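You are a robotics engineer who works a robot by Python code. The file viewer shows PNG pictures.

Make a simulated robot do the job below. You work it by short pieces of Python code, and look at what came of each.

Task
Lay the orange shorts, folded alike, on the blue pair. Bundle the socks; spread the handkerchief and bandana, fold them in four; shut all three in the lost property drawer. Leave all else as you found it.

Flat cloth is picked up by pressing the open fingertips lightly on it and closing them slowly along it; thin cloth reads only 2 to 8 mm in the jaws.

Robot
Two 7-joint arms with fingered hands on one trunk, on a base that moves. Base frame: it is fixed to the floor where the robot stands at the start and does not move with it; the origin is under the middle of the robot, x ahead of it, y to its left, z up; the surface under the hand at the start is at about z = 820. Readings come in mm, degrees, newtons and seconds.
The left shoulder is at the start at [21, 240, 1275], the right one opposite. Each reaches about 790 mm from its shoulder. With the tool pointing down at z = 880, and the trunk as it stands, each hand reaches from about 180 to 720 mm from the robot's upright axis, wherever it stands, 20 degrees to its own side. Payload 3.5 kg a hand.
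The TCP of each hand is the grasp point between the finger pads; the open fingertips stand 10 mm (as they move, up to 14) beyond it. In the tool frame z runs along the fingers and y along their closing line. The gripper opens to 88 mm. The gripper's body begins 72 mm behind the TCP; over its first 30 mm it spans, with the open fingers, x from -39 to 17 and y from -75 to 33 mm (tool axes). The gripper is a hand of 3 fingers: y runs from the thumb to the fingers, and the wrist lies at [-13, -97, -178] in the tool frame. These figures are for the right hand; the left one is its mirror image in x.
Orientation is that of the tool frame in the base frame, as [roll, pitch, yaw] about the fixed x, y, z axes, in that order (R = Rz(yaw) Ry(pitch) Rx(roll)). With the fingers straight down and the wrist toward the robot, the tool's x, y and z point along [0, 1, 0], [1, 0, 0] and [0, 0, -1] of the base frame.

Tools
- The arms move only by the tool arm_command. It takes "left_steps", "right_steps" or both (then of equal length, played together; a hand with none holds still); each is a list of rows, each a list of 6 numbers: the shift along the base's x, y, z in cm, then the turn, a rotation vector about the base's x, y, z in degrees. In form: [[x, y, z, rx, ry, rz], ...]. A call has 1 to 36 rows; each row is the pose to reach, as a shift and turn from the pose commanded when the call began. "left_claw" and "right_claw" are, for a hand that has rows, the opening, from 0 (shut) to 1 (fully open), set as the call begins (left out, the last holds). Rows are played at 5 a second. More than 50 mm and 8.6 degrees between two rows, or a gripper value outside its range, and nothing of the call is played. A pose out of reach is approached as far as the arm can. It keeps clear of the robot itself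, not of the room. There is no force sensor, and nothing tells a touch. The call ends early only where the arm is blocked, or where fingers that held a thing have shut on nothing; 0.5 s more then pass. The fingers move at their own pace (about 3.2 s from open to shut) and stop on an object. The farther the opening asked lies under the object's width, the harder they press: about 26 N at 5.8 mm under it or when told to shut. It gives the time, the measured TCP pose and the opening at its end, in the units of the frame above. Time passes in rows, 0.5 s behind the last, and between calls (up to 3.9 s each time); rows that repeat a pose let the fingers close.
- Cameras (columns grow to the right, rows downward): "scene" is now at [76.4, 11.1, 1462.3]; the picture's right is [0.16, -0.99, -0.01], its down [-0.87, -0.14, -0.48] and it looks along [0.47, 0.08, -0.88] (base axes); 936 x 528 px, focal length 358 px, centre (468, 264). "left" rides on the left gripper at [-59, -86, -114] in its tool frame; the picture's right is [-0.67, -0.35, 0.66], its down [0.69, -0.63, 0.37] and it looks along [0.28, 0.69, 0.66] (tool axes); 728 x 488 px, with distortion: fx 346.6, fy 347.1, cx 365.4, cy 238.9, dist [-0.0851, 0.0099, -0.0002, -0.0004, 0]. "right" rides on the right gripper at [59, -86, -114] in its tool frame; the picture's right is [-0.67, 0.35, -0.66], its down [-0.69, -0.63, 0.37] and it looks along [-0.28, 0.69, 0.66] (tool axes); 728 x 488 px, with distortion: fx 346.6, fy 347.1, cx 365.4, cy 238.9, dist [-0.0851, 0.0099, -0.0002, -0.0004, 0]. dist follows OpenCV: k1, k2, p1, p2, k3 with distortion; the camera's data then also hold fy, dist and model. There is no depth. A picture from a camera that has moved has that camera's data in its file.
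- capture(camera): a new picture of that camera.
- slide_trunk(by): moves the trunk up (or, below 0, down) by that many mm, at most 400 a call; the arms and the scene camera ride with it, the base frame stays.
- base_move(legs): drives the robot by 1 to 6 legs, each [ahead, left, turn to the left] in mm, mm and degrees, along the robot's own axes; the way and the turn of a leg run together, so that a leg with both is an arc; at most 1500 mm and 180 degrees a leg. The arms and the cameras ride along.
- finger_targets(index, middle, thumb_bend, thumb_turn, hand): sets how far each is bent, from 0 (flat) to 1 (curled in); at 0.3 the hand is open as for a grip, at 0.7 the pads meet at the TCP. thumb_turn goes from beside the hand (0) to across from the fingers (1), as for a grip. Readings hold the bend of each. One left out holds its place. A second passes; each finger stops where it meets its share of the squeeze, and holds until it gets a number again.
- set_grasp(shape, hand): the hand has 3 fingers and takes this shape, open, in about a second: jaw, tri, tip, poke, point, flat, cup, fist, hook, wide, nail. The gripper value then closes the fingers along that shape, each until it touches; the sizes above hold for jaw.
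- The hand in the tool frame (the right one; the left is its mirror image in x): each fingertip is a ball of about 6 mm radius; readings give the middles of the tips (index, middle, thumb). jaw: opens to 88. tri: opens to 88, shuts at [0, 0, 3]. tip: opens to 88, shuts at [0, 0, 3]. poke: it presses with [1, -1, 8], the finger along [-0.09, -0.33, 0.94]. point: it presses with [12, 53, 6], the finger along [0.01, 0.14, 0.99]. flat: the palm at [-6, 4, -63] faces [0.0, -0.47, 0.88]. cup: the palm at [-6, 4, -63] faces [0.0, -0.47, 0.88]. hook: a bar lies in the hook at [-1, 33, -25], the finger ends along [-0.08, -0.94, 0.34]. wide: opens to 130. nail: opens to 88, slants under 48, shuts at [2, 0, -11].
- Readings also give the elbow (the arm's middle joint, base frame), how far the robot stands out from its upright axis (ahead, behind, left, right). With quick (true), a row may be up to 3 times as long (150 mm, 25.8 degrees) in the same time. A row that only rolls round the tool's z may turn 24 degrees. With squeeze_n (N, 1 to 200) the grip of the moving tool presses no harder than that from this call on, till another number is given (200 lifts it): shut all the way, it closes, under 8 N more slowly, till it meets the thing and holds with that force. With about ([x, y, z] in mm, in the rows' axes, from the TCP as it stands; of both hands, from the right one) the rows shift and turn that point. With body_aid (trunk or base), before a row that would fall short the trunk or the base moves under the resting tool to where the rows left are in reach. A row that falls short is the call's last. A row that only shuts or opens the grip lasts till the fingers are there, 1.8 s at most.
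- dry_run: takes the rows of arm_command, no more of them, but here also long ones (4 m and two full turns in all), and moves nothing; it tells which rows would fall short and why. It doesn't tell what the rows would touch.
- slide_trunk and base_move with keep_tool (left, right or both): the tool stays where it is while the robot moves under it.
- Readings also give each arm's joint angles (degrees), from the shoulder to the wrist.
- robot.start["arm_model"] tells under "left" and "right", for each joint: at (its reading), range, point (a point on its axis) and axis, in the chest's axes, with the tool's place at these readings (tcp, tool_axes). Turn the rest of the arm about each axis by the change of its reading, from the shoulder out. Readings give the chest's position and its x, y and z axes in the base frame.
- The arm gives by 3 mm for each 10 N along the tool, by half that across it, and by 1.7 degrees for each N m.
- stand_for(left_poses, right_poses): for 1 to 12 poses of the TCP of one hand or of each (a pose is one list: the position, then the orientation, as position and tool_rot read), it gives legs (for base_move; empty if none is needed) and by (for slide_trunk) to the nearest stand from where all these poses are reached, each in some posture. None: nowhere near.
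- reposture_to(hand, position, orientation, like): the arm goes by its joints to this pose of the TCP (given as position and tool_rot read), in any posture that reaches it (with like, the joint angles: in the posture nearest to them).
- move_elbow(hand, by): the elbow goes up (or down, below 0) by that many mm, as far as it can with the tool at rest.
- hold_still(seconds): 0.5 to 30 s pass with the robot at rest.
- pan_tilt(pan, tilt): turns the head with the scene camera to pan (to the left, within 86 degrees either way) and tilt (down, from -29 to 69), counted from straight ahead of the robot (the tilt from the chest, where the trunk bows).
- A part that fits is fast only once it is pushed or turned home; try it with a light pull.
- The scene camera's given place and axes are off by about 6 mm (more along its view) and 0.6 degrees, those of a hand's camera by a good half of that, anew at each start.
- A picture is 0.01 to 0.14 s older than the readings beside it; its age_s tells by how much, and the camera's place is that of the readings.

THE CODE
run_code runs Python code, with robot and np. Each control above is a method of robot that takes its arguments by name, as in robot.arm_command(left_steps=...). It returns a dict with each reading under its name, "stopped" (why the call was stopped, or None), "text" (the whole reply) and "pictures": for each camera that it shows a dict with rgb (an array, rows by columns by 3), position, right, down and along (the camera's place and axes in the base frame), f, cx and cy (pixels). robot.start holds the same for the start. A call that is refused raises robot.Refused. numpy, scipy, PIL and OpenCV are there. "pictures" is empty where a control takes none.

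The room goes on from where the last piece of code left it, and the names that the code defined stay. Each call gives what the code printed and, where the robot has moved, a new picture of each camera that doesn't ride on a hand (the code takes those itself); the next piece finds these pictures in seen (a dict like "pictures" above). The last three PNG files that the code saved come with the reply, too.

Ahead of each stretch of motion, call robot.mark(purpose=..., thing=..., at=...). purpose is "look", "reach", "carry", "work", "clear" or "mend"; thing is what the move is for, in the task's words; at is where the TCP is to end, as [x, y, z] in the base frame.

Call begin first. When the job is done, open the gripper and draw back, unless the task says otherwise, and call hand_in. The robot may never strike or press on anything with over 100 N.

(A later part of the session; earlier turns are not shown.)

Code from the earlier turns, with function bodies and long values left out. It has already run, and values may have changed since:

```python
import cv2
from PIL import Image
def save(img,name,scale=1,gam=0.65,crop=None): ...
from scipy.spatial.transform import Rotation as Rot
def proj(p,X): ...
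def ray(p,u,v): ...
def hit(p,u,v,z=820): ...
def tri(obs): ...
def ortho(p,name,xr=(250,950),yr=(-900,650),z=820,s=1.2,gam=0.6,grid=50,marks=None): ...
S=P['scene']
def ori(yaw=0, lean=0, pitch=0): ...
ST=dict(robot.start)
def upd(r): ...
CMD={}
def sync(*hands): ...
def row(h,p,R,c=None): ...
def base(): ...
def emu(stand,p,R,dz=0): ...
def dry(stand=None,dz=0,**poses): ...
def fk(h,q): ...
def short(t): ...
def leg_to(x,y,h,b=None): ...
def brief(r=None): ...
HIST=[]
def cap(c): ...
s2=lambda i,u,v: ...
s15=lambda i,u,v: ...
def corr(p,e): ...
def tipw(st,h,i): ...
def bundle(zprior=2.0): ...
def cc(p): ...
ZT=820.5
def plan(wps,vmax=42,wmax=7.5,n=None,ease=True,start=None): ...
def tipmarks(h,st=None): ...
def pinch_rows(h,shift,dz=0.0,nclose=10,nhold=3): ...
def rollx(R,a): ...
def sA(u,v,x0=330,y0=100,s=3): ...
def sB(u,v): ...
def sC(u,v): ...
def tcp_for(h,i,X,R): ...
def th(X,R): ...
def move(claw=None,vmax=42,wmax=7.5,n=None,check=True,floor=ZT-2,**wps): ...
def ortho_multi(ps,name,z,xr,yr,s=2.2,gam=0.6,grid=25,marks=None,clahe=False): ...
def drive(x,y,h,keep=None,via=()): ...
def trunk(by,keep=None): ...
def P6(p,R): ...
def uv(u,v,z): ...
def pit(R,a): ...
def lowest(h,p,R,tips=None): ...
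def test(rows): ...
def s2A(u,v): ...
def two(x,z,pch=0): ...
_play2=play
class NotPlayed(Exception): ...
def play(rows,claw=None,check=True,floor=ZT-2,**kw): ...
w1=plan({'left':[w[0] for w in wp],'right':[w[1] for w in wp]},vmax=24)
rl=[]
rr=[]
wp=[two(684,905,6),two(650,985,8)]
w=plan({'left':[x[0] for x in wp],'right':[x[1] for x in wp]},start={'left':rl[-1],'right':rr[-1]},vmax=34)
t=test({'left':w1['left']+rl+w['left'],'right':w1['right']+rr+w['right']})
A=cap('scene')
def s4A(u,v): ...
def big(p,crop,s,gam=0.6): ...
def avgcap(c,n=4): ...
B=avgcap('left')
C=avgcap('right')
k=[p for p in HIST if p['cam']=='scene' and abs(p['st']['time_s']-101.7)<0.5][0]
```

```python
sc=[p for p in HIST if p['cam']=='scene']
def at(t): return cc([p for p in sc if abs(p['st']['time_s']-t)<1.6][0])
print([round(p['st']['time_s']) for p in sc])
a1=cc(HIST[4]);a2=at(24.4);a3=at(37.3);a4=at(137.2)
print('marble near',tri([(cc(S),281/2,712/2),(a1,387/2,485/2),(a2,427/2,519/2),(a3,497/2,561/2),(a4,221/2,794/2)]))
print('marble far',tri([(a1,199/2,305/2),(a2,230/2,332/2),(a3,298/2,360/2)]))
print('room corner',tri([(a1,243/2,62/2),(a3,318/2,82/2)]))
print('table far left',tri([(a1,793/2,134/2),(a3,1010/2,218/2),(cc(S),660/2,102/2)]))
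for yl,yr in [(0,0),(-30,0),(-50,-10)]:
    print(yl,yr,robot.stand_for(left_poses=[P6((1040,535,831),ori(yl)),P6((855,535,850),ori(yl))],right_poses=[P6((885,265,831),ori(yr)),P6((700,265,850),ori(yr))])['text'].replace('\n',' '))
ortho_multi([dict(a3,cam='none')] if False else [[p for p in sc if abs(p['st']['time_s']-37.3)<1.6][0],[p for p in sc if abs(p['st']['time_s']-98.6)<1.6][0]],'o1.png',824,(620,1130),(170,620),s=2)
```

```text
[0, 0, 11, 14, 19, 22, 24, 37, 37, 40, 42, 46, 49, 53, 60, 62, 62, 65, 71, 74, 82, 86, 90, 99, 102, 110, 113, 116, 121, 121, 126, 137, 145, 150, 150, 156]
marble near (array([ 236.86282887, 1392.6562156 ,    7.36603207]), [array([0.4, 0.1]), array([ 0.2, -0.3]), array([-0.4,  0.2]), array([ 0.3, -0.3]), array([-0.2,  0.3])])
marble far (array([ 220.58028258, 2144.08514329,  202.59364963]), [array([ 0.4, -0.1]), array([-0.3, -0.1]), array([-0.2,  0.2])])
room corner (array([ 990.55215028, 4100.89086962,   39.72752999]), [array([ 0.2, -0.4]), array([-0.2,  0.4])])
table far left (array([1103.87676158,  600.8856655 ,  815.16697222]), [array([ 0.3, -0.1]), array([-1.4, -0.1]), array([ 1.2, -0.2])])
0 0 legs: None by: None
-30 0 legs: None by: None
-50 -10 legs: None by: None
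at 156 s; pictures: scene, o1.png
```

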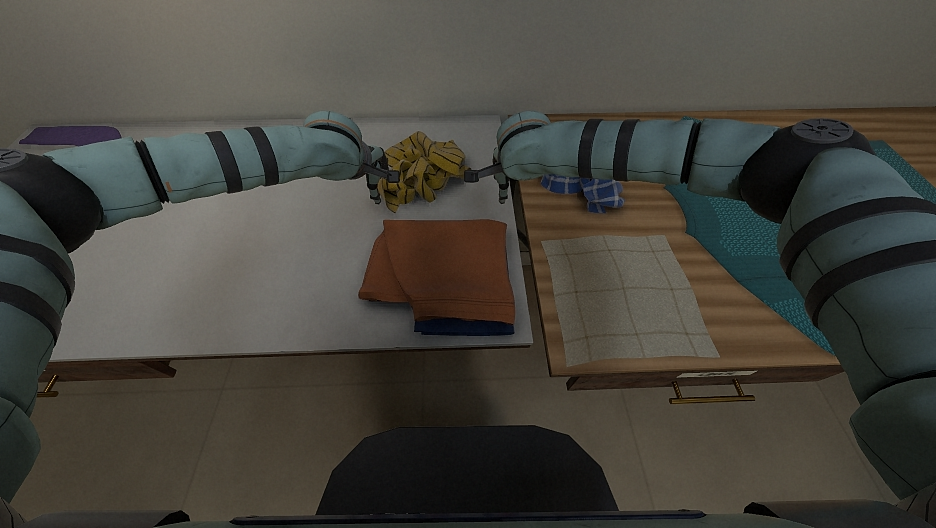

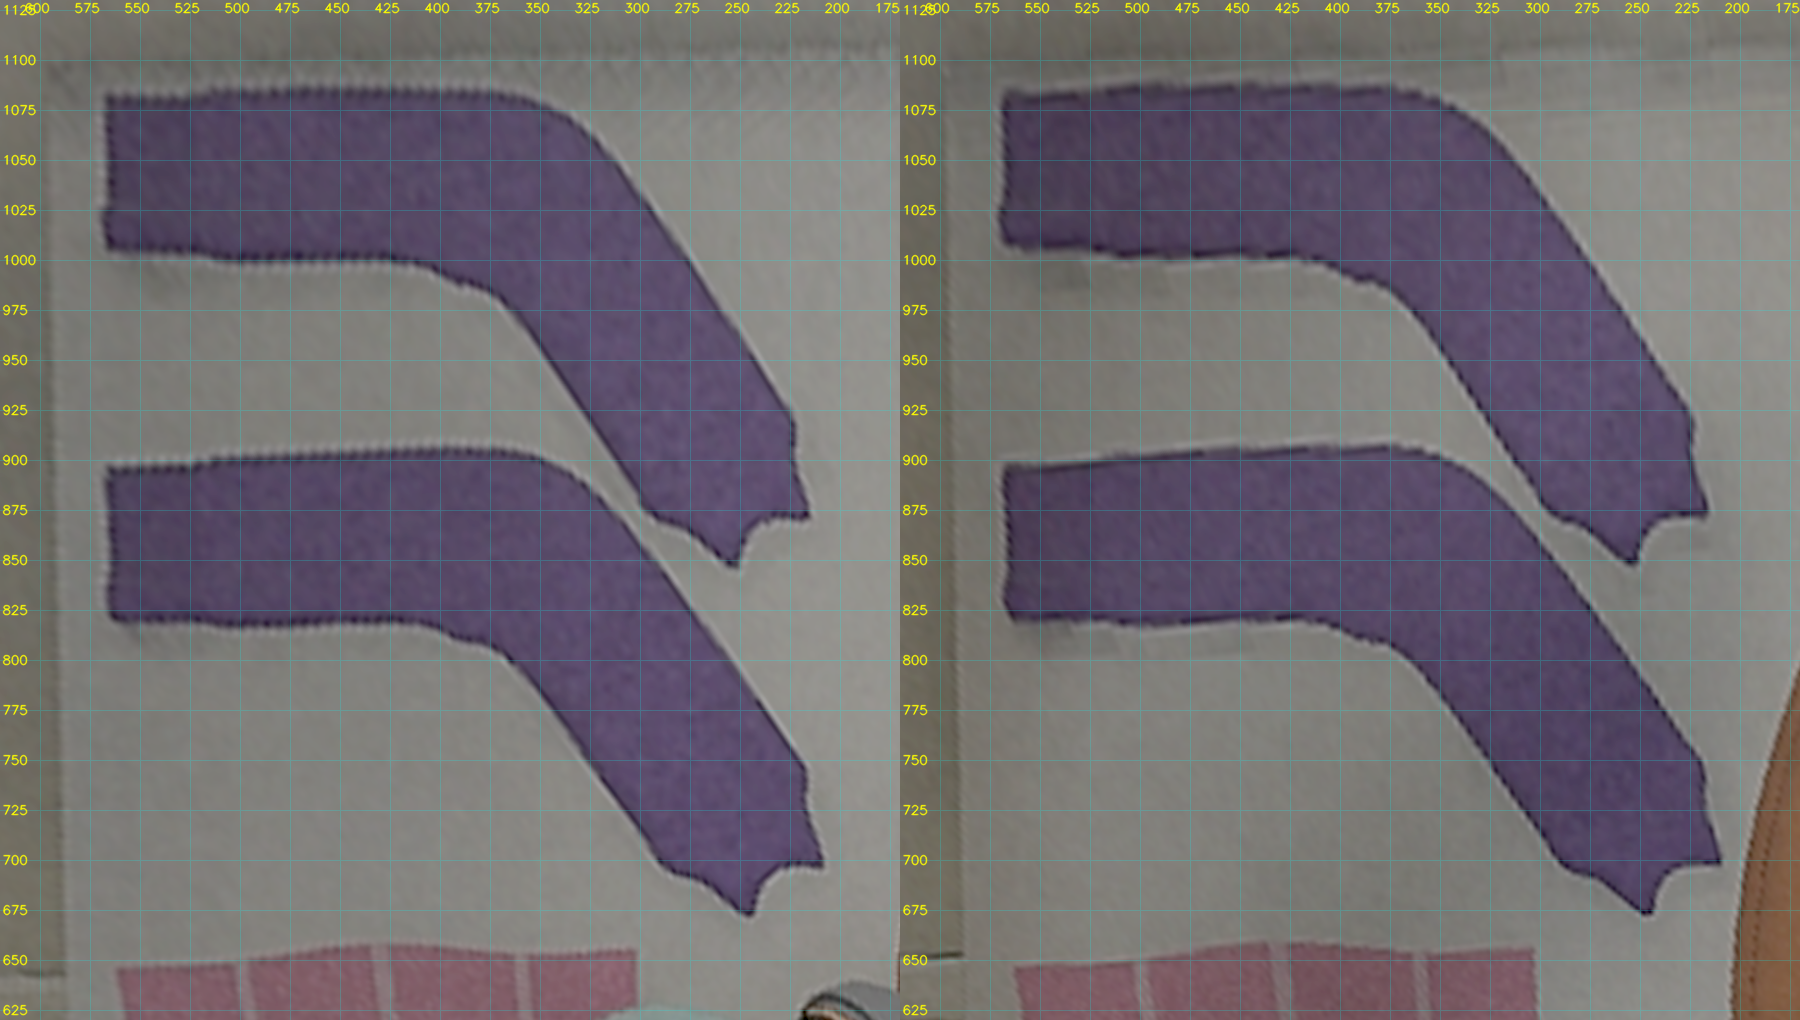

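```python
for st in [(600,800,-55),(620,800,-60),(640,795,-65)]:
    print(st)
    print(' s1',dry(st,0,left=[((1032,530,900),ori(-70,-5)),((1032,530,832),ori(-70,-5)),((846,530,850),ori(-70,-5))],right=[((897,258,900),ori(-56)),((897,258,832),ori(-56)),((720,252,850),ori(-56))])[:300])
    print(' s2R',dry(st,0,right=[((700,240,900),ori(0)),((700,240,833),ori(34)),((790,395,990),ori(62)),((860,535,860),ori(90,0,-30))])[:200])
    print(' s2R-',dry(st,0,right=[((700,240,900),ori(-100)),((700,240,833),ori(-146)),((790,395,990),ori(-118)),((860,535,860),ori(-90,0,40))])[:200])
    print(' s2L',dry(st,0,left=[((700,240,900),ori(-100)),((700,240,833),ori(-146)),((790,395,990),ori(-118)),((860,535,860),ori(-90,0,40))])[:200])
    print(' s3R',dry(st,0,right=[((860,360,900),ori(-90)),((860,360,833),ori(-100)),((860,450,940),ori(-95,0,20)),((860,545,875),ori(-90,0,60))])[:200])
```

```text
(600, 800, -55)
 s1 every row is in reach
 s2R every row is in reach
 s2R- right hand would fall short: row 4 (row 4: the arm would meet the robot's body; short by 195.0 mm and 48.0 degrees; no clear posture reaches the last pose from here; it does with the base 71.0 mm ahea
 s2L left hand would fall short: row 1, 2, 3 (row 1: the arm would meet the other arm; short by 247.0 mm and 24.0 degrees; another posture of the arm reaches the last pose
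 s3R right hand would fall short: row 4 (row 4: the arm would meet the robot's body; short by 63.0 mm and 23.0 degrees; no clear posture reaches the last pose from here; it does with the base 0.0 mm ahead 
(620, 800, -60)
 s1 every row is in reach
 s2R every row is in reach
 s2R- right hand would fall short: row 4 (row 4: the arm would meet the robot's body; short by 198.0 mm and 49.0 degrees; no clear posture reaches the last pose from here; it does with the base 71.0 mm ahea
 s2L left hand would fall short: row 1, 2, 3 (row 1: the arm would meet the other arm; short by 221.0 mm and 20.0 degrees; another posture of the arm reaches the last pose
 s3R right hand would fall short: row 4 (row 4: the arm would meet the robot's body; short by 63.0 mm and 22.0 degrees; no clear posture reaches the last pose from here; it does with the base 0.0 mm ahead 
(640, 795, -65)
 s1 every row is in reach
 s2R every row is in reach
 s2R- right hand would fall short: row 4 (row 4: the arm would meet the robot's body; short by 201.0 mm and 48.0 degrees; no clear posture reaches the last pose from here; it does with the base 0.0 mm ahead
 s2L left hand would fall short: row 1, 2, 3 (row 1: the arm would meet the other arm; short by 193.0 mm and 17.0 degrees; another posture of the arm reaches the last pose
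 s3R right hand would fall short: row 4 (row 4: the arm would meet the robot's body; short by 64.0 mm and 22.0 degrees; no clear posture reaches the last pose from here; it does with the base 0.0 mm ahead
at 156 s; pictures: scene
```

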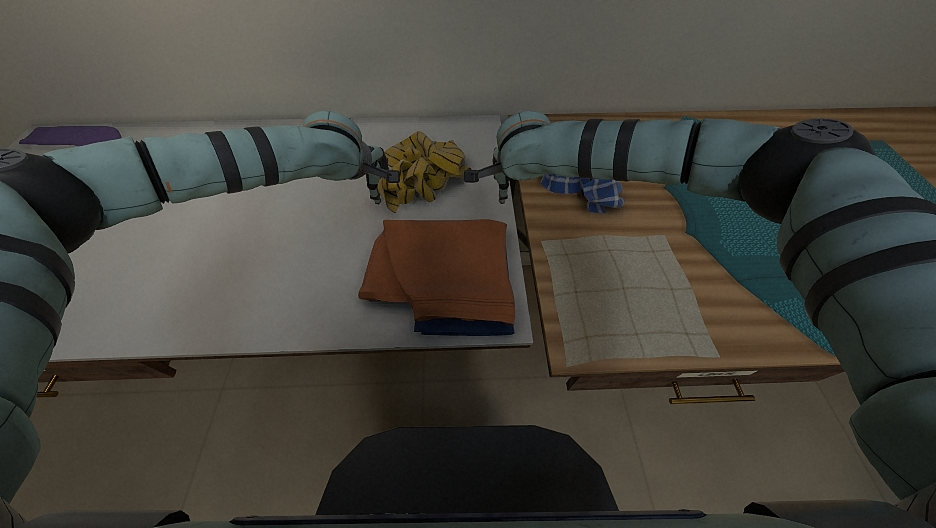

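```python
robot.mark(purpose="reach",thing="far sock, cuff and foot",at=[1030,530,832])
stS=(600,805,-55)
p,R=emu(stS,(985,540,965),ori(-70,-5))
print(p,R.as_euler('xyz',degrees=True))
r=robot.reposture_to(hand='left',position=[float(x) for x in p],orientation=[float(x) for x in R.as_euler('xyz',degrees=True)],like=[10,-3,-8,120,30,-115,45]); upd(r); sync(); brief()
print(ST['stands out'],ST['left_joint angles'])
def pathpts(legs,b):
    out=[]; b=np.array(b,float)
    for a,l,t in legs:
        for i in range(40):
            h=np.radians(b[2]+t/80); b=b+[(a*np.cos(h)-l*np.sin(h))/40,(a*np.sin(h)+l*np.cos(h))/40,t/40]; out.append(b.copy())
    return np.array(out)
via=[(30,330,-10),(190,830,-38),stS]; legs=[];b=base()
for v in via: legs.append(leg_to(*v,b=b)); b=v
pp=pathpts(legs,base())
def tabdist(x,y): return np.hypot(max(366-x,0),max(y-586,0))
print('min gap',min(tabdist(x,y) for x,y,_ in pp), 'handle',min(np.hypot(x-335,y-np.clip(y,150,310)) for x,y,_ in pp))
b=base()
for n in ['left_position','left_elbow','right_position']:
    q=Rot.from_euler('z',-b[2],degrees=True).apply(np.array(ST[n])-[b[0],b[1],0])
    print(n,q.round(),'max x',max(x+q[0]*np.cos(np.radians(h))-q[1]*np.sin(np.radians(h)) for x,y,h in pp).round())
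```

```text
[ 492.26983978 -520.95377793  965.        ] [180.   -5.   74.8]
t 158.1 stopped: None base [53.8, -682.8, -0.2] chest [35.4, -682.1, 1274.7] pitch 1.9 travel [-350.0, 105.0]
  left [491.8, -521.0, 965.3] [-179.9, -4.7, 74.9] err [0. 0. 0.] open 48.9 tips [[-5.6, 31.0, 2.7], [8.6, 30.8, 2.7], [-0.4, -31.8, 2.2]] elbow [179.0, -382.0, 996.0]
  right [647.4, -754.7, 984.6] [177.2, 0.0, 91.5] err [0. 0. 0.] open 48.7 tips [[5.3, 30.7, 4.0], [-10.2, 30.9, 3.4], [0.3, -30.7, 2.3]] elbow [381.0, -993.0, 1248.0]
[650.0, 260.0, 360.0, 380.0] [15.7, 14.2, -15.3, 119.4, 45.1, -111.6, 45.9]
min gap 219.0038239486115 handle 305.65510289511155
left_position [437. 163. 965.] max x 985.0
left_elbow [124. 301. 996.] max x 918.0
right_position [594. -70. 985.] max x 883.0
at 158 s; pictures: scene
```

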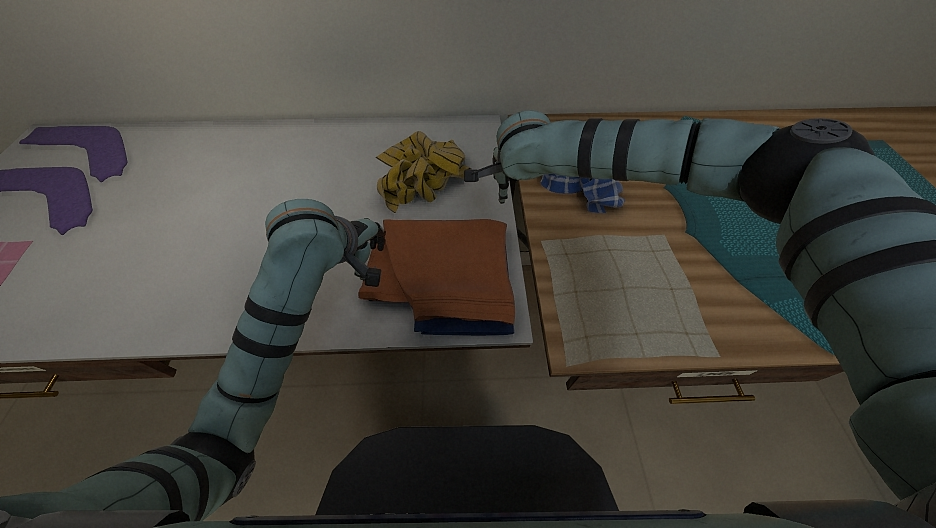

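```python
r=drive(190,835,-38,via=[(25,330,-10)])
if not r['stopped']: r=drive(600,808,-55)
A=cap('scene');B=cap('left'); C=cap('right')
ortho_multi([A,B,C],'o1.png',824,(620,1130),(170,620),s=1.35)
save(np.hstack([B['rgb'],C['rgb']]),'c1.png',1.3)
```

```text
t 166.6 stopped: None base [205.2, 837.0, -39.3] chest [191.4, 848.5, 1274.7] pitch 1.9 travel [-350.0, 105.0]
  left [648.2, 687.7, 965.3] [-179.9, -4.9, 36.1] err [0. 0. 0.] open 48.9 tips [[-5.6, 31.0, 2.7], [8.6, 30.8, 2.7], [-0.4, -31.8, 2.2]] elbow [492.0, 991.0, 996.0]
  right [622.8, 408.1, 985.1] [177.2, 0.1, 52.7] err [0. 0. 0.] open 48.7 tips [[5.3, 30.7, 4.0], [-10.2, 30.9, 3.4], [0.3, -30.7, 2.3]] elbow [265.0, 388.0, 1249.0]
t 169.2 stopped: None base [593.7, 811.8, -54.9] chest [580.1, 826.5, 1274.7] pitch 1.8 travel [-350.0, 105.0]
  left [976.2, 547.5, 966.5] [-179.9, -5.0, 20.3] err [0. 0. 0.] open 48.9 tips [[-5.6, 31.0, 2.7], [8.6, 30.8, 2.7], [-0.4, -31.8, 2.2]] elbow [911.0, 882.0, 996.0]
  right [875.3, 285.3, 986.0] [177.1, -0.1, 36.8] err [0. 0. 0.] open 48.7 tips [[5.3, 30.7, 4.0], [-10.2, 30.9, 3.4], [-0.4, -31.8, 3.1]] elbow [529.0, 364.0, 1249.0]
at 169 s; pictures: scene, o1.png, c1.png
```

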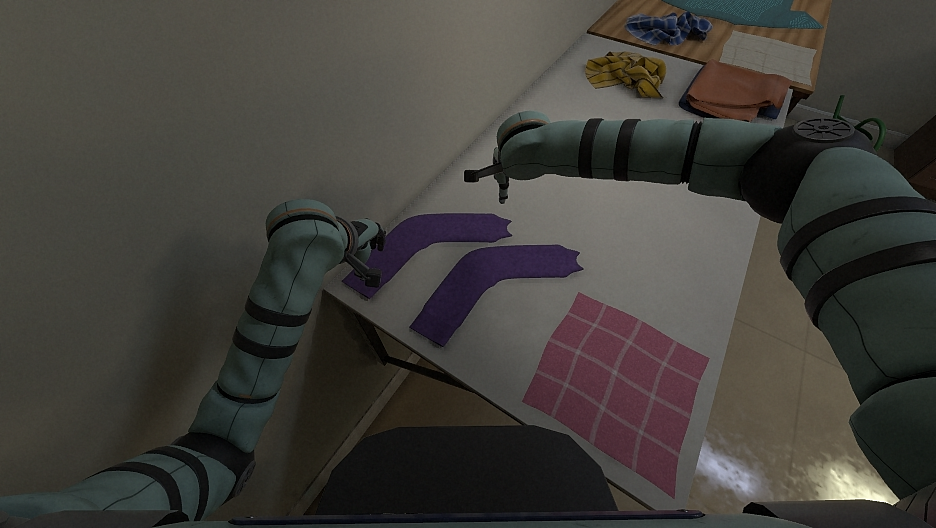

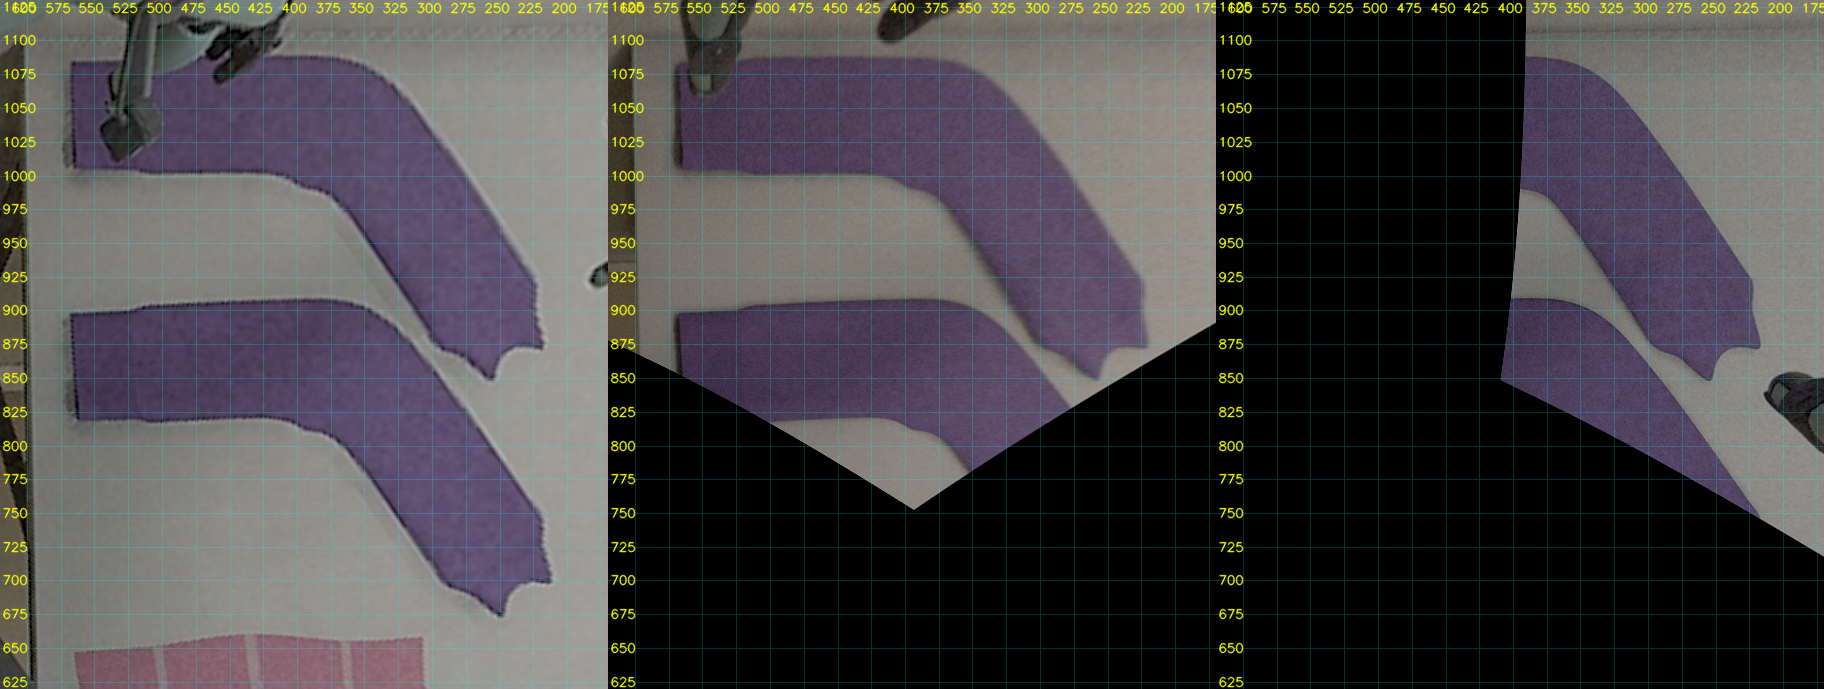

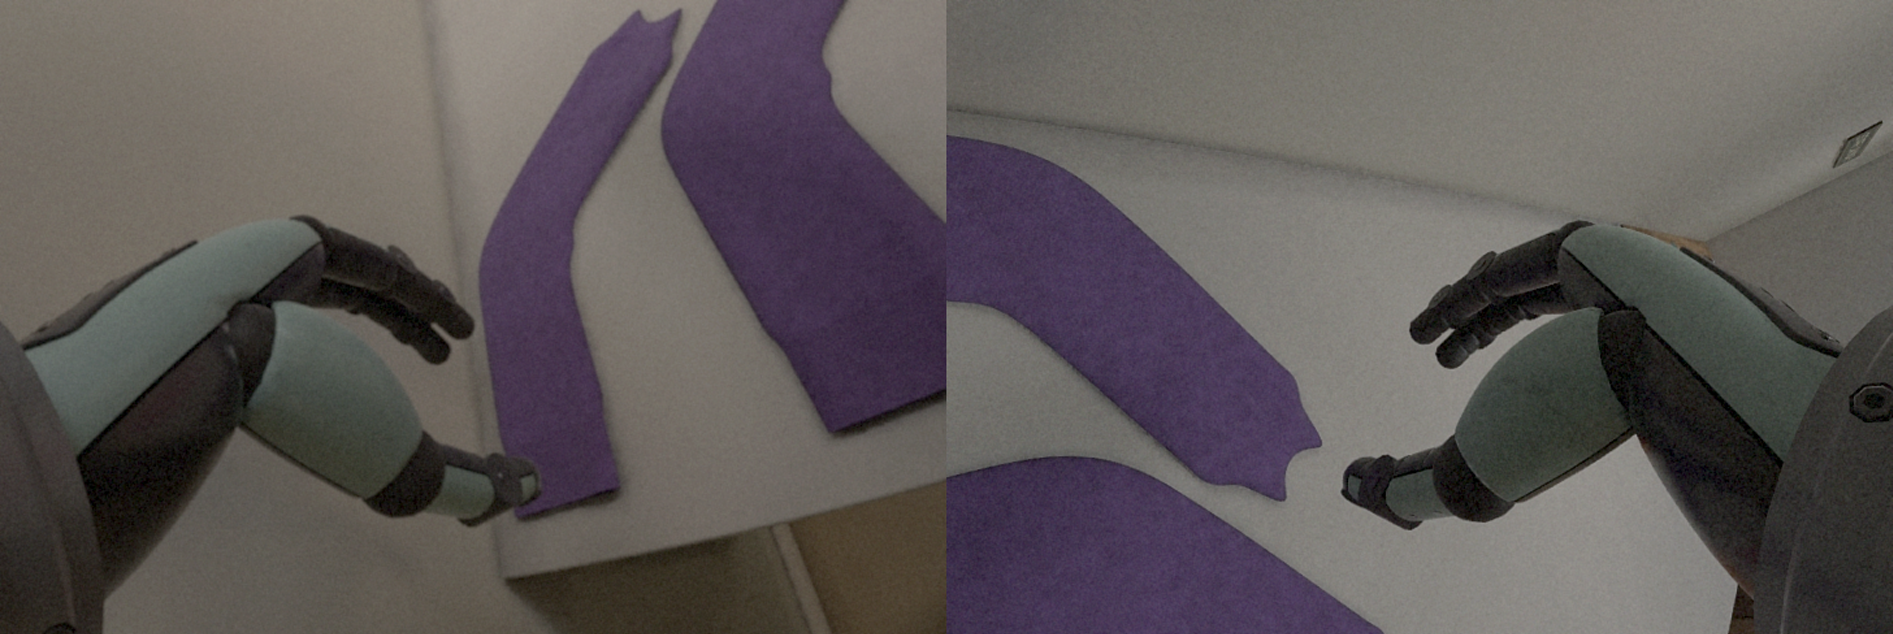

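```python
import inspect
A=cap('scene');B=cap('left');C=cap('right')
save(A['rgb'],'a.png',1.5)
save(np.hstack([B['rgb'],C['rgb']]),'b.png',1.3)
brief()
```

```text
t 169.2 stopped: None base [593.7, 811.8, -54.9] chest [580.1, 826.5, 1274.7] pitch 1.8 travel [-350.0, 105.0]
  left [976.2, 547.5, 966.5] [-179.9, -5.0, 20.3] err [0. 0. 0.] open 48.9 tips [[-5.6, 31.0, 2.7], [8.6, 30.8, 2.7], [-0.4, -31.8, 2.2]] elbow [911.0, 882.0, 996.0]
  right [875.3, 285.3, 986.0] [177.1, -0.1, 36.8] err [0. 0. 0.] open 48.7 tips [[5.3, 30.7, 4.0], [-10.2, 30.9, 3.4], [-0.4, -31.8, 3.1]] elbow [529.0, 364.0, 1249.0]
at 169 s; pictures: a.png, b.png
```

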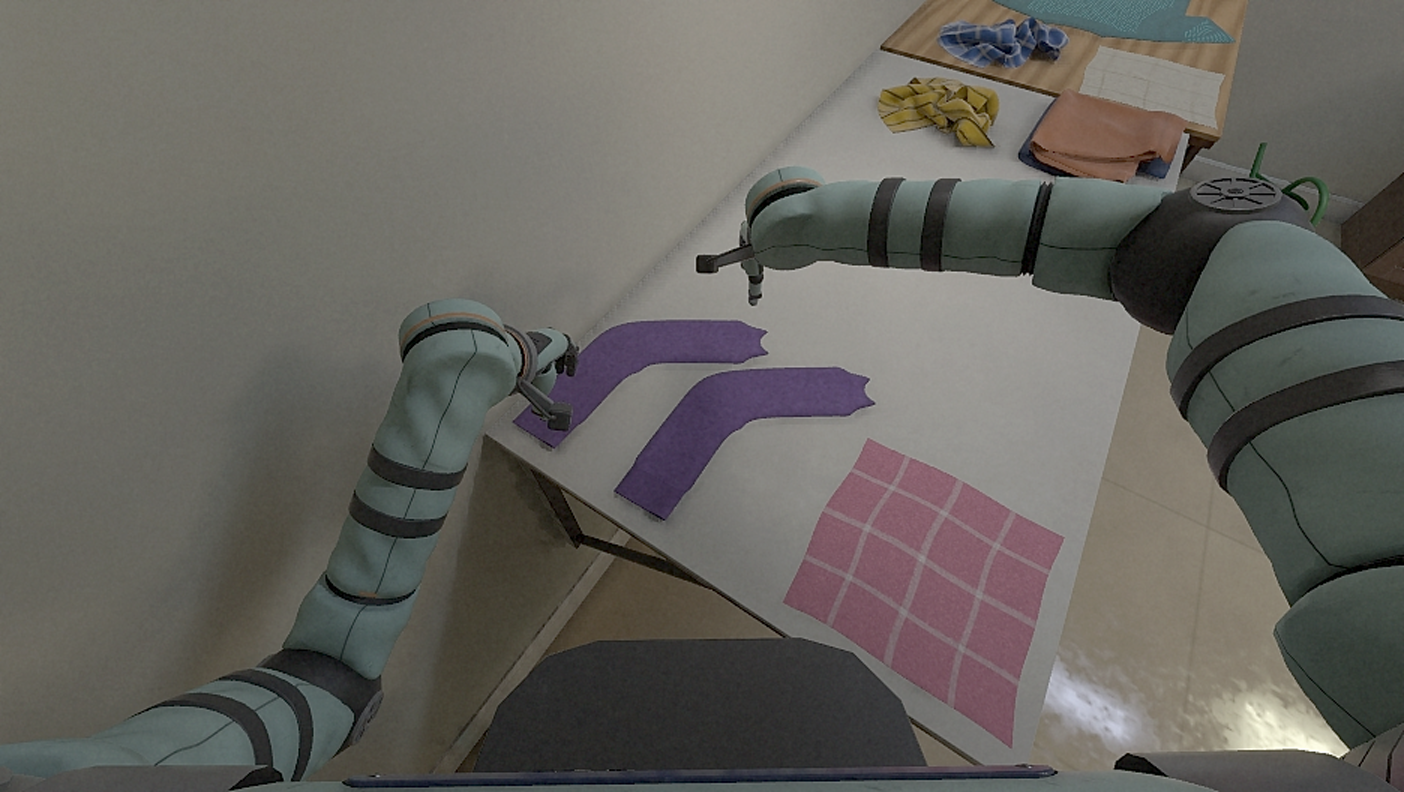

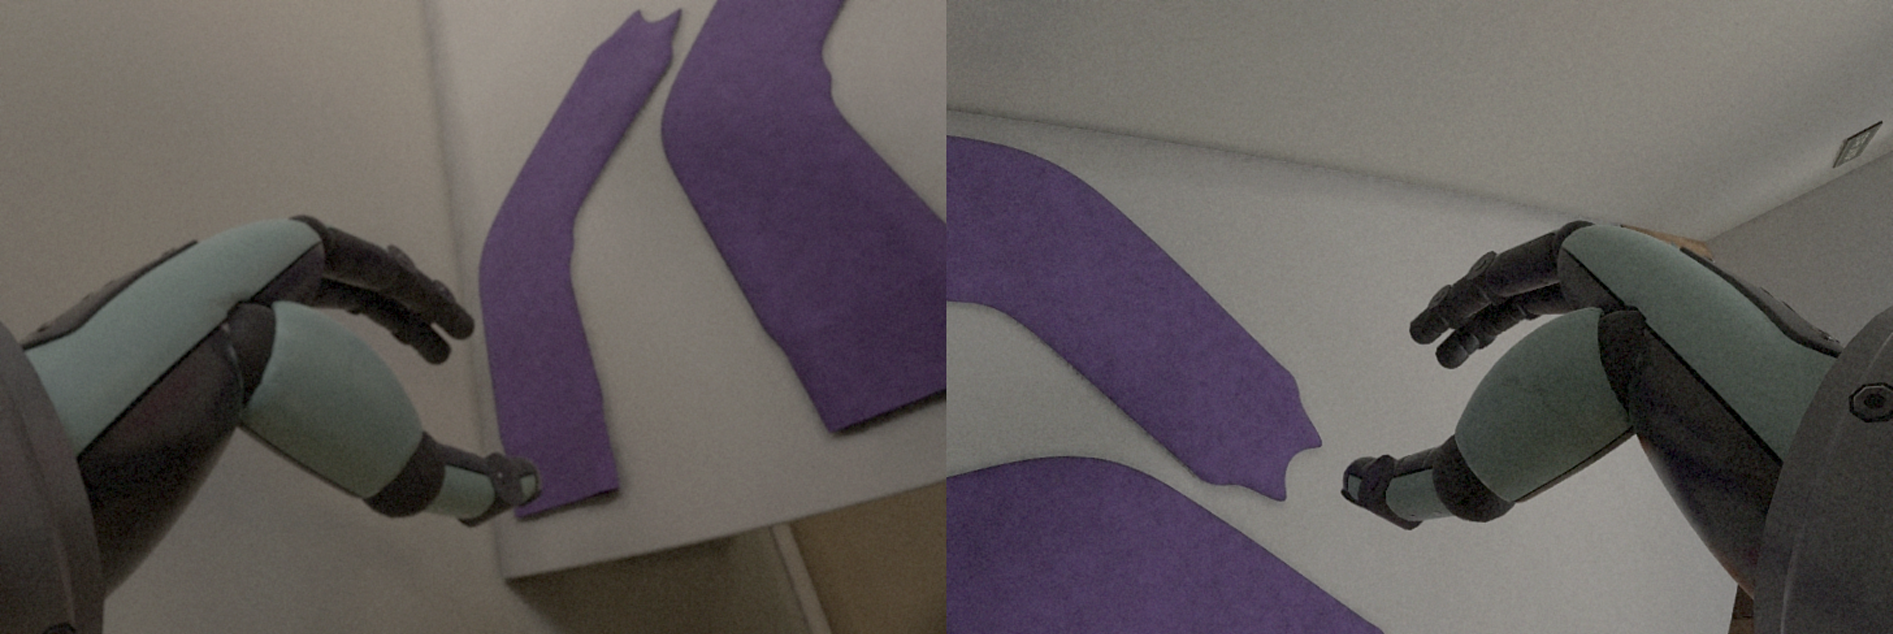

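```python
RL=ori(-70,-5); RR=ori(-56)
pL=np.array([1034,530,831.]); pR=np.array([897,258,831.])
mk=[pL+RL.apply(t) for t in ST['left_fingertips']]+[pR+RR.apply(t) for t in ST['right_fingertips']]
print(np.round(mk,1))
ortho_multi([A,B,C],'a.png',823,(620,1120),(150,620),s=1.35,marks=mk)
print(dry(left=[(pL,RL)],right=[(pR,RR)]))
```

```text
[[1039.6  499.   827.8]
 [1052.8  504.1  829.1]
 [1022.9  559.8  828.8]
 [ 918.6  235.5  827. ]
 [ 905.8  226.7  827.6]
 [ 878.9  284.1  827.9]]
every row is in reach
at 169 s; pictures: scene, a.png
```

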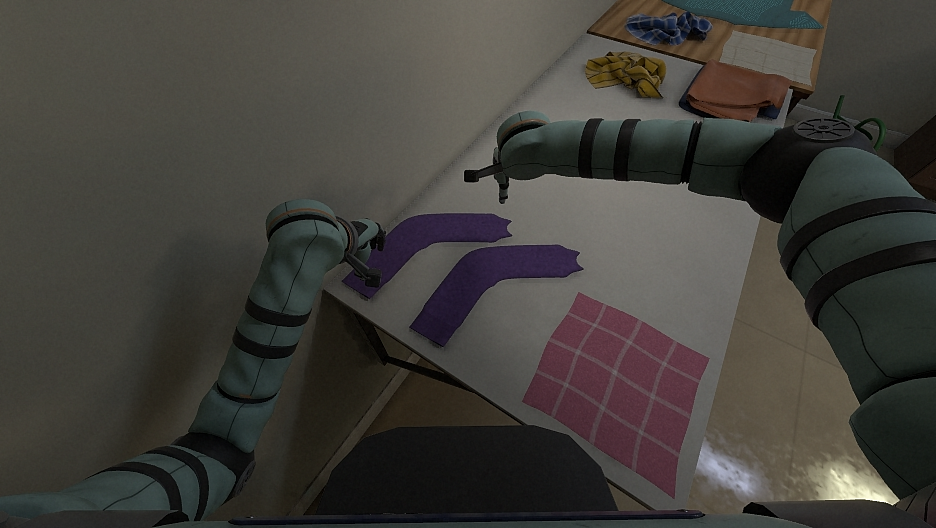

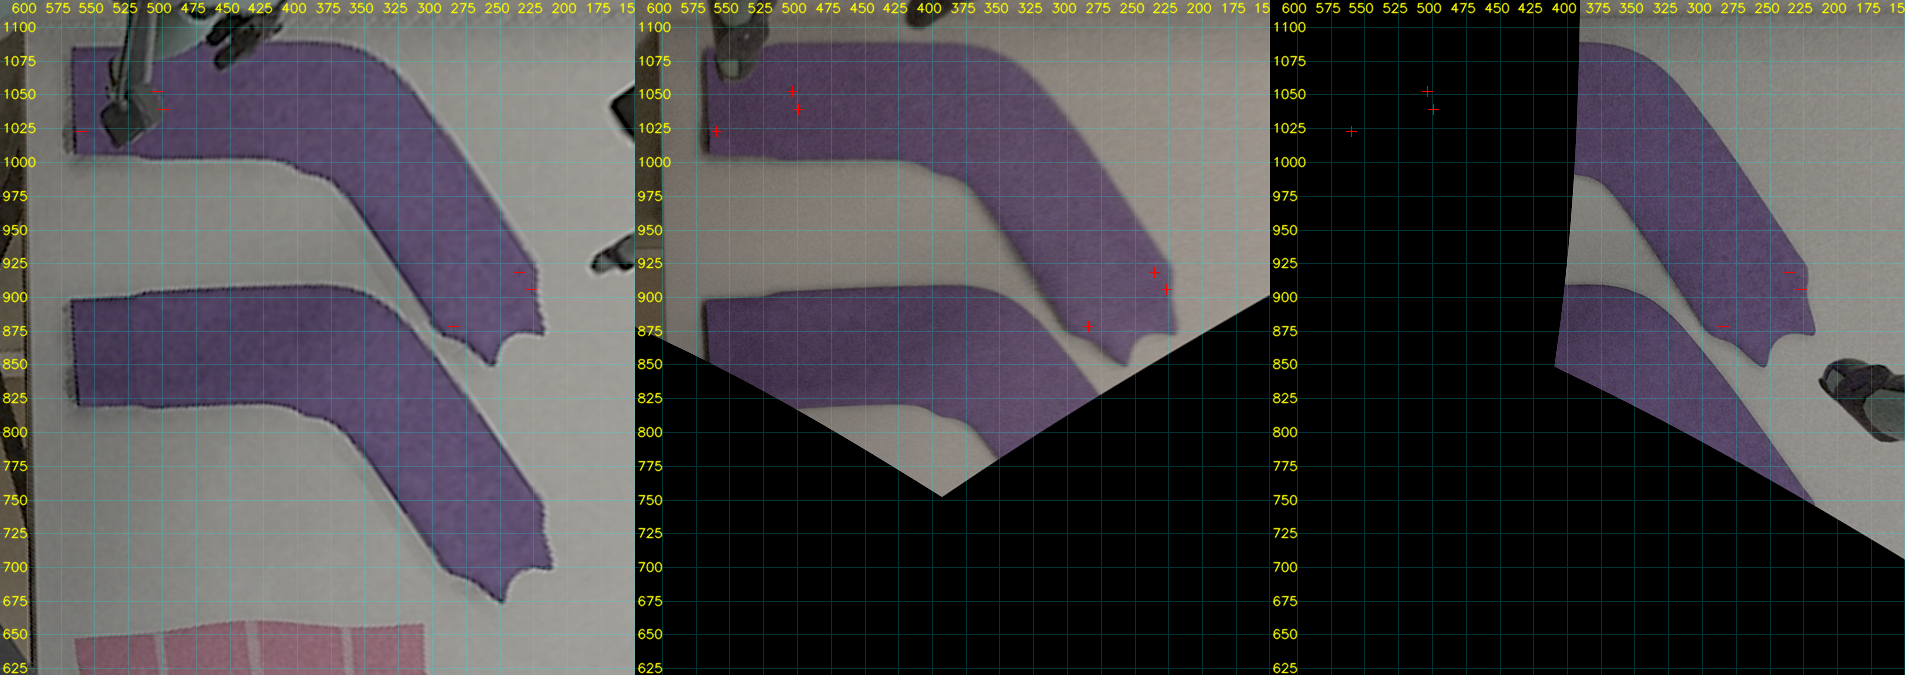

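```python
pL=np.array([1036,527,831.]); pR=np.array([900,259,831.8])
robot.mark(purpose='reach',thing='far sock',at=pL.tolist())
move(left=[(pL+[-8,2,45],RL),(pL,RL)],right=[(pR+[-3,3,48],RR),(pR,RR)],vmax=30)
B=cap('left');C=cap('right')
save(np.hstack([B['rgb'],C['rgb']]),'b.png',1.3)
print(np.round(tipmarks('left'),1),np.round(tipmarks('right'),1))
```

```text
t 171.0 stopped: None base [593.7, 811.8, -54.9] chest [582.8, 827.2, 1274.8] pitch 1.9 travel [-350.0, 105.0]
  left [1038.7, 527.2, 831.2] [-180.0, -4.9, 20.3] err [2.7 0.2 0.2] open 48.9 tips [[-5.6, 31.0, 2.7], [8.6, 30.8, 2.7], [-0.4, -31.8, 2.2]] elbow [933.0, 897.0, 1004.0]
  right [902.9, 258.5, 831.0] [180.0, 0.0, 34.3] err [ 2.9 -0.5 -0.8] open 48.9 tips [[5.3, 30.7, 4.0], [-10.2, 30.9, 3.4], [0.4, -31.0, 2.2]] elbow [620.0, 466.0, 1146.0]
[[1044.4  496.3  828. ]
 [1057.6  501.4  829.2]
 [1027.5  557.   829. ]] [[924.6 236.1 827. ]
 [911.9 227.2 827.6]
 [885.8 284.3 828.8]]
at 171 s; pictures: scene, b.png
```

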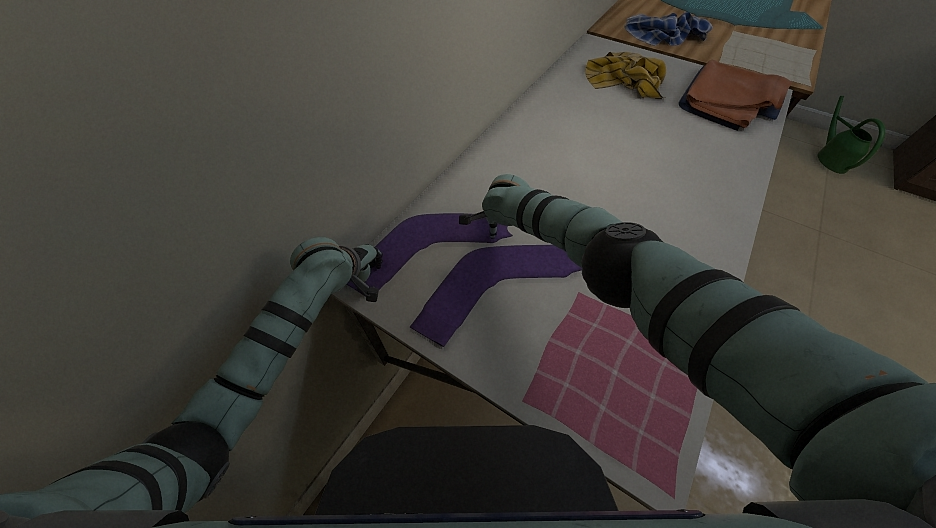

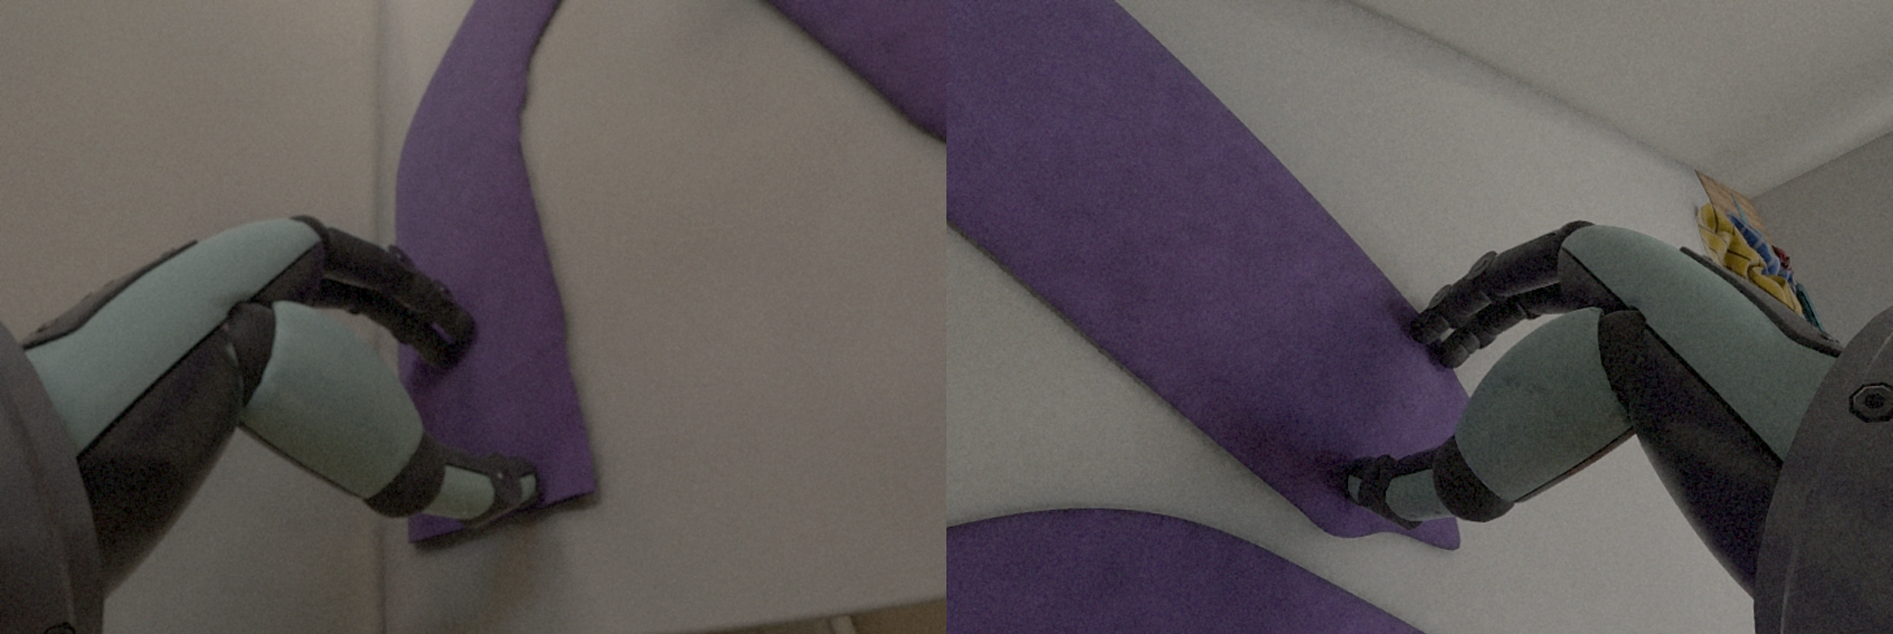

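```python
rows={'left':pinch_rows('left',16,-1.5,9,3),'right':pinch_rows('right',0,-1.0,9,3)}
play(rows,claw={'left':0,'right':0})
B=cap('left');C=cap('right')
save(np.hstack([B['rgb'],C['rgb']]),'b.png',1.3)
```

```text
t 173.9 stopped: None base [593.7, 811.8, -54.9] chest [581.8, 828.1, 1274.7] pitch 1.8 travel [-350.0, 105.0]
  left [1043.7, 511.4, 831.9] [-180.0, -4.9, 20.2] err [ 2.2 -0.6  2.4] open 0.0 tips [[-5.0, 1.8, 2.1], [7.6, -0.6, 4.3], [0.3, -12.5, 3.2]] elbow [937.0, 880.0, 1008.0]
  right [903.0, 258.7, 831.4] [-179.9, 0.0, 34.3] err [ 3.  -0.3  0.6] open 0.0 tips [[4.9, 1.5, 3.5], [-10.1, 0.8, 3.0], [-1.2, -8.2, 3.5]] elbow [626.0, 472.0, 1145.0]
at 174 s; pictures: scene, b.png
```

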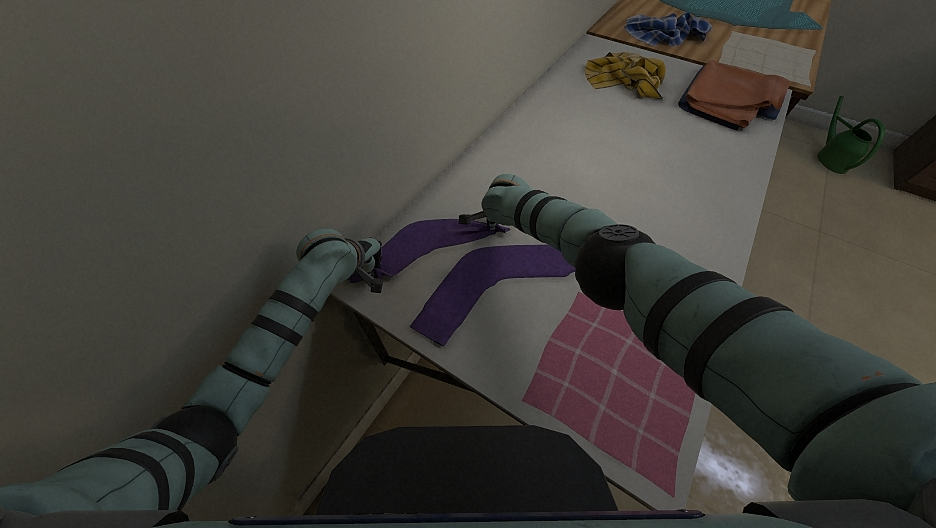

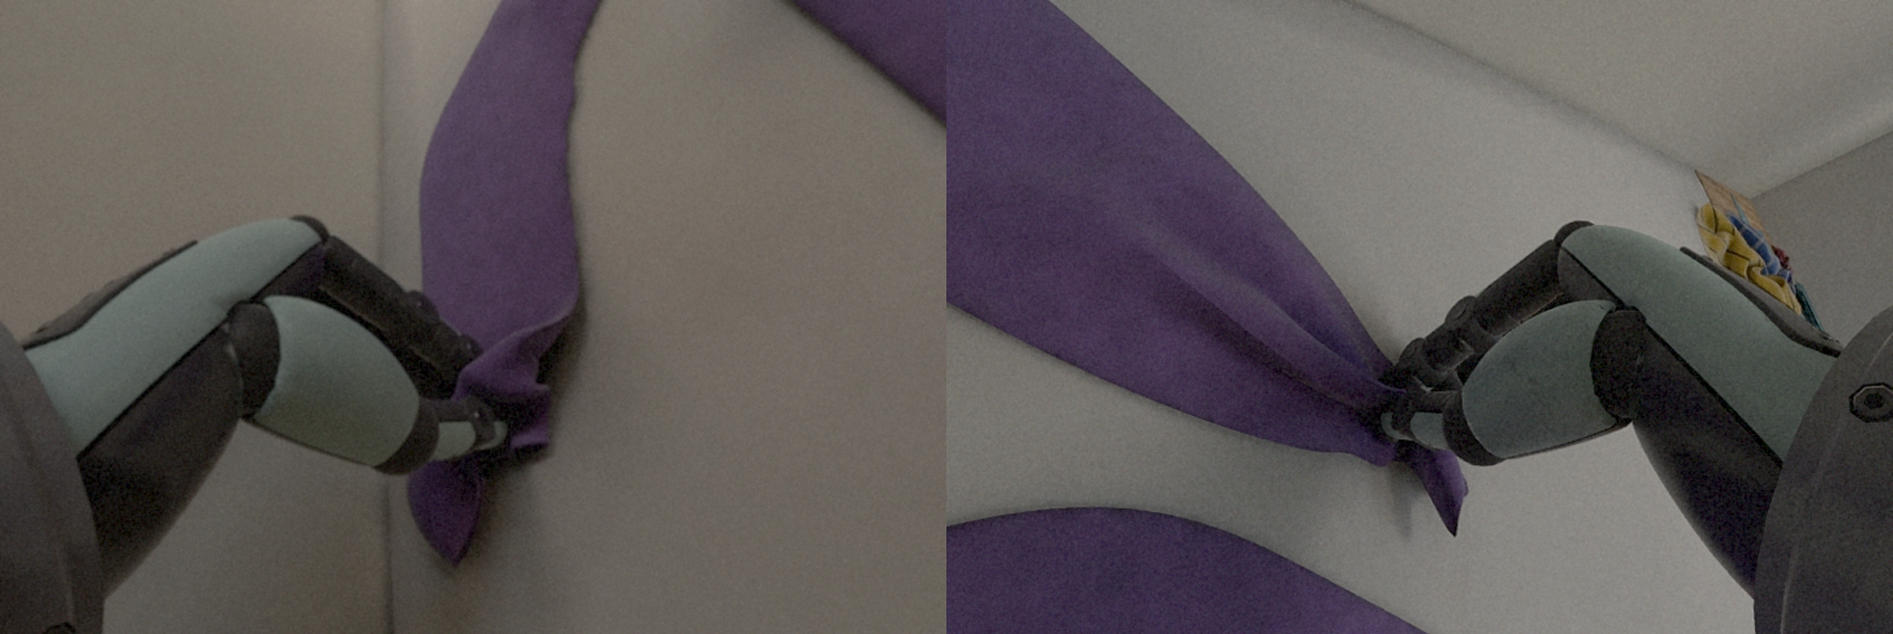

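```python
l0,_=CMD['left']; r0,_=CMD['right']
lf=np.array([855.5,511,843.]); rf=np.array([725,253.5,843.])
robot.mark(purpose='carry',thing='far sock onto the near sock',at=lf.tolist())
off=np.array([0.87,-0.49,0])
WL=[l0+[-6,0,45], l0+[-50,-10,98], lf+off*70+[0,0,80], lf+off*38+[0,0,50]]
WR=[r0+[-2,0,50], r0+[-45,-10,102], rf+off*70+[0,0,80], rf+off*38+[0,0,50]]
rows=plan({'left':[(p,RL) for p in WL],'right':[(p,RR) for p in WR]},vmax=26)
print(len(rows['left']))
play(rows)
A=cap('scene');B=cap('left');C=cap('right')
save(A['rgb'],'a.png',3,crop=(280,130,680,400))
save(np.hstack([B['rgb'],C['rgb']]),'b.png',1.3)
```

```text
12
t 177.8 stopped: None base [593.7, 811.8, -54.9] chest [582.3, 825.4, 1274.3] pitch 1.9 travel [-350.0, 105.0]
  left [891.4, 491.1, 891.5] [-179.9, -4.9, 19.8] err [ 2.8 -1.3 -1.5] open 0.0 tips [[-5.7, 0.9, 2.9], [9.2, 1.1, 4.7], [0.2, -10.5, 4.4]] elbow [906.0, 857.0, 999.0]
  right [760.5, 234.1, 892.4] [-179.9, 0.0, 34.3] err [ 2.4 -0.8 -0.6] open 0.0 tips [[5.7, 1.8, 2.7], [-10.9, 1.0, 3.4], [-1.2, -8.2, 3.5]] elbow [446.0, 352.0, 1210.0]
at 178 s; pictures: scene, a.png, b.png
```

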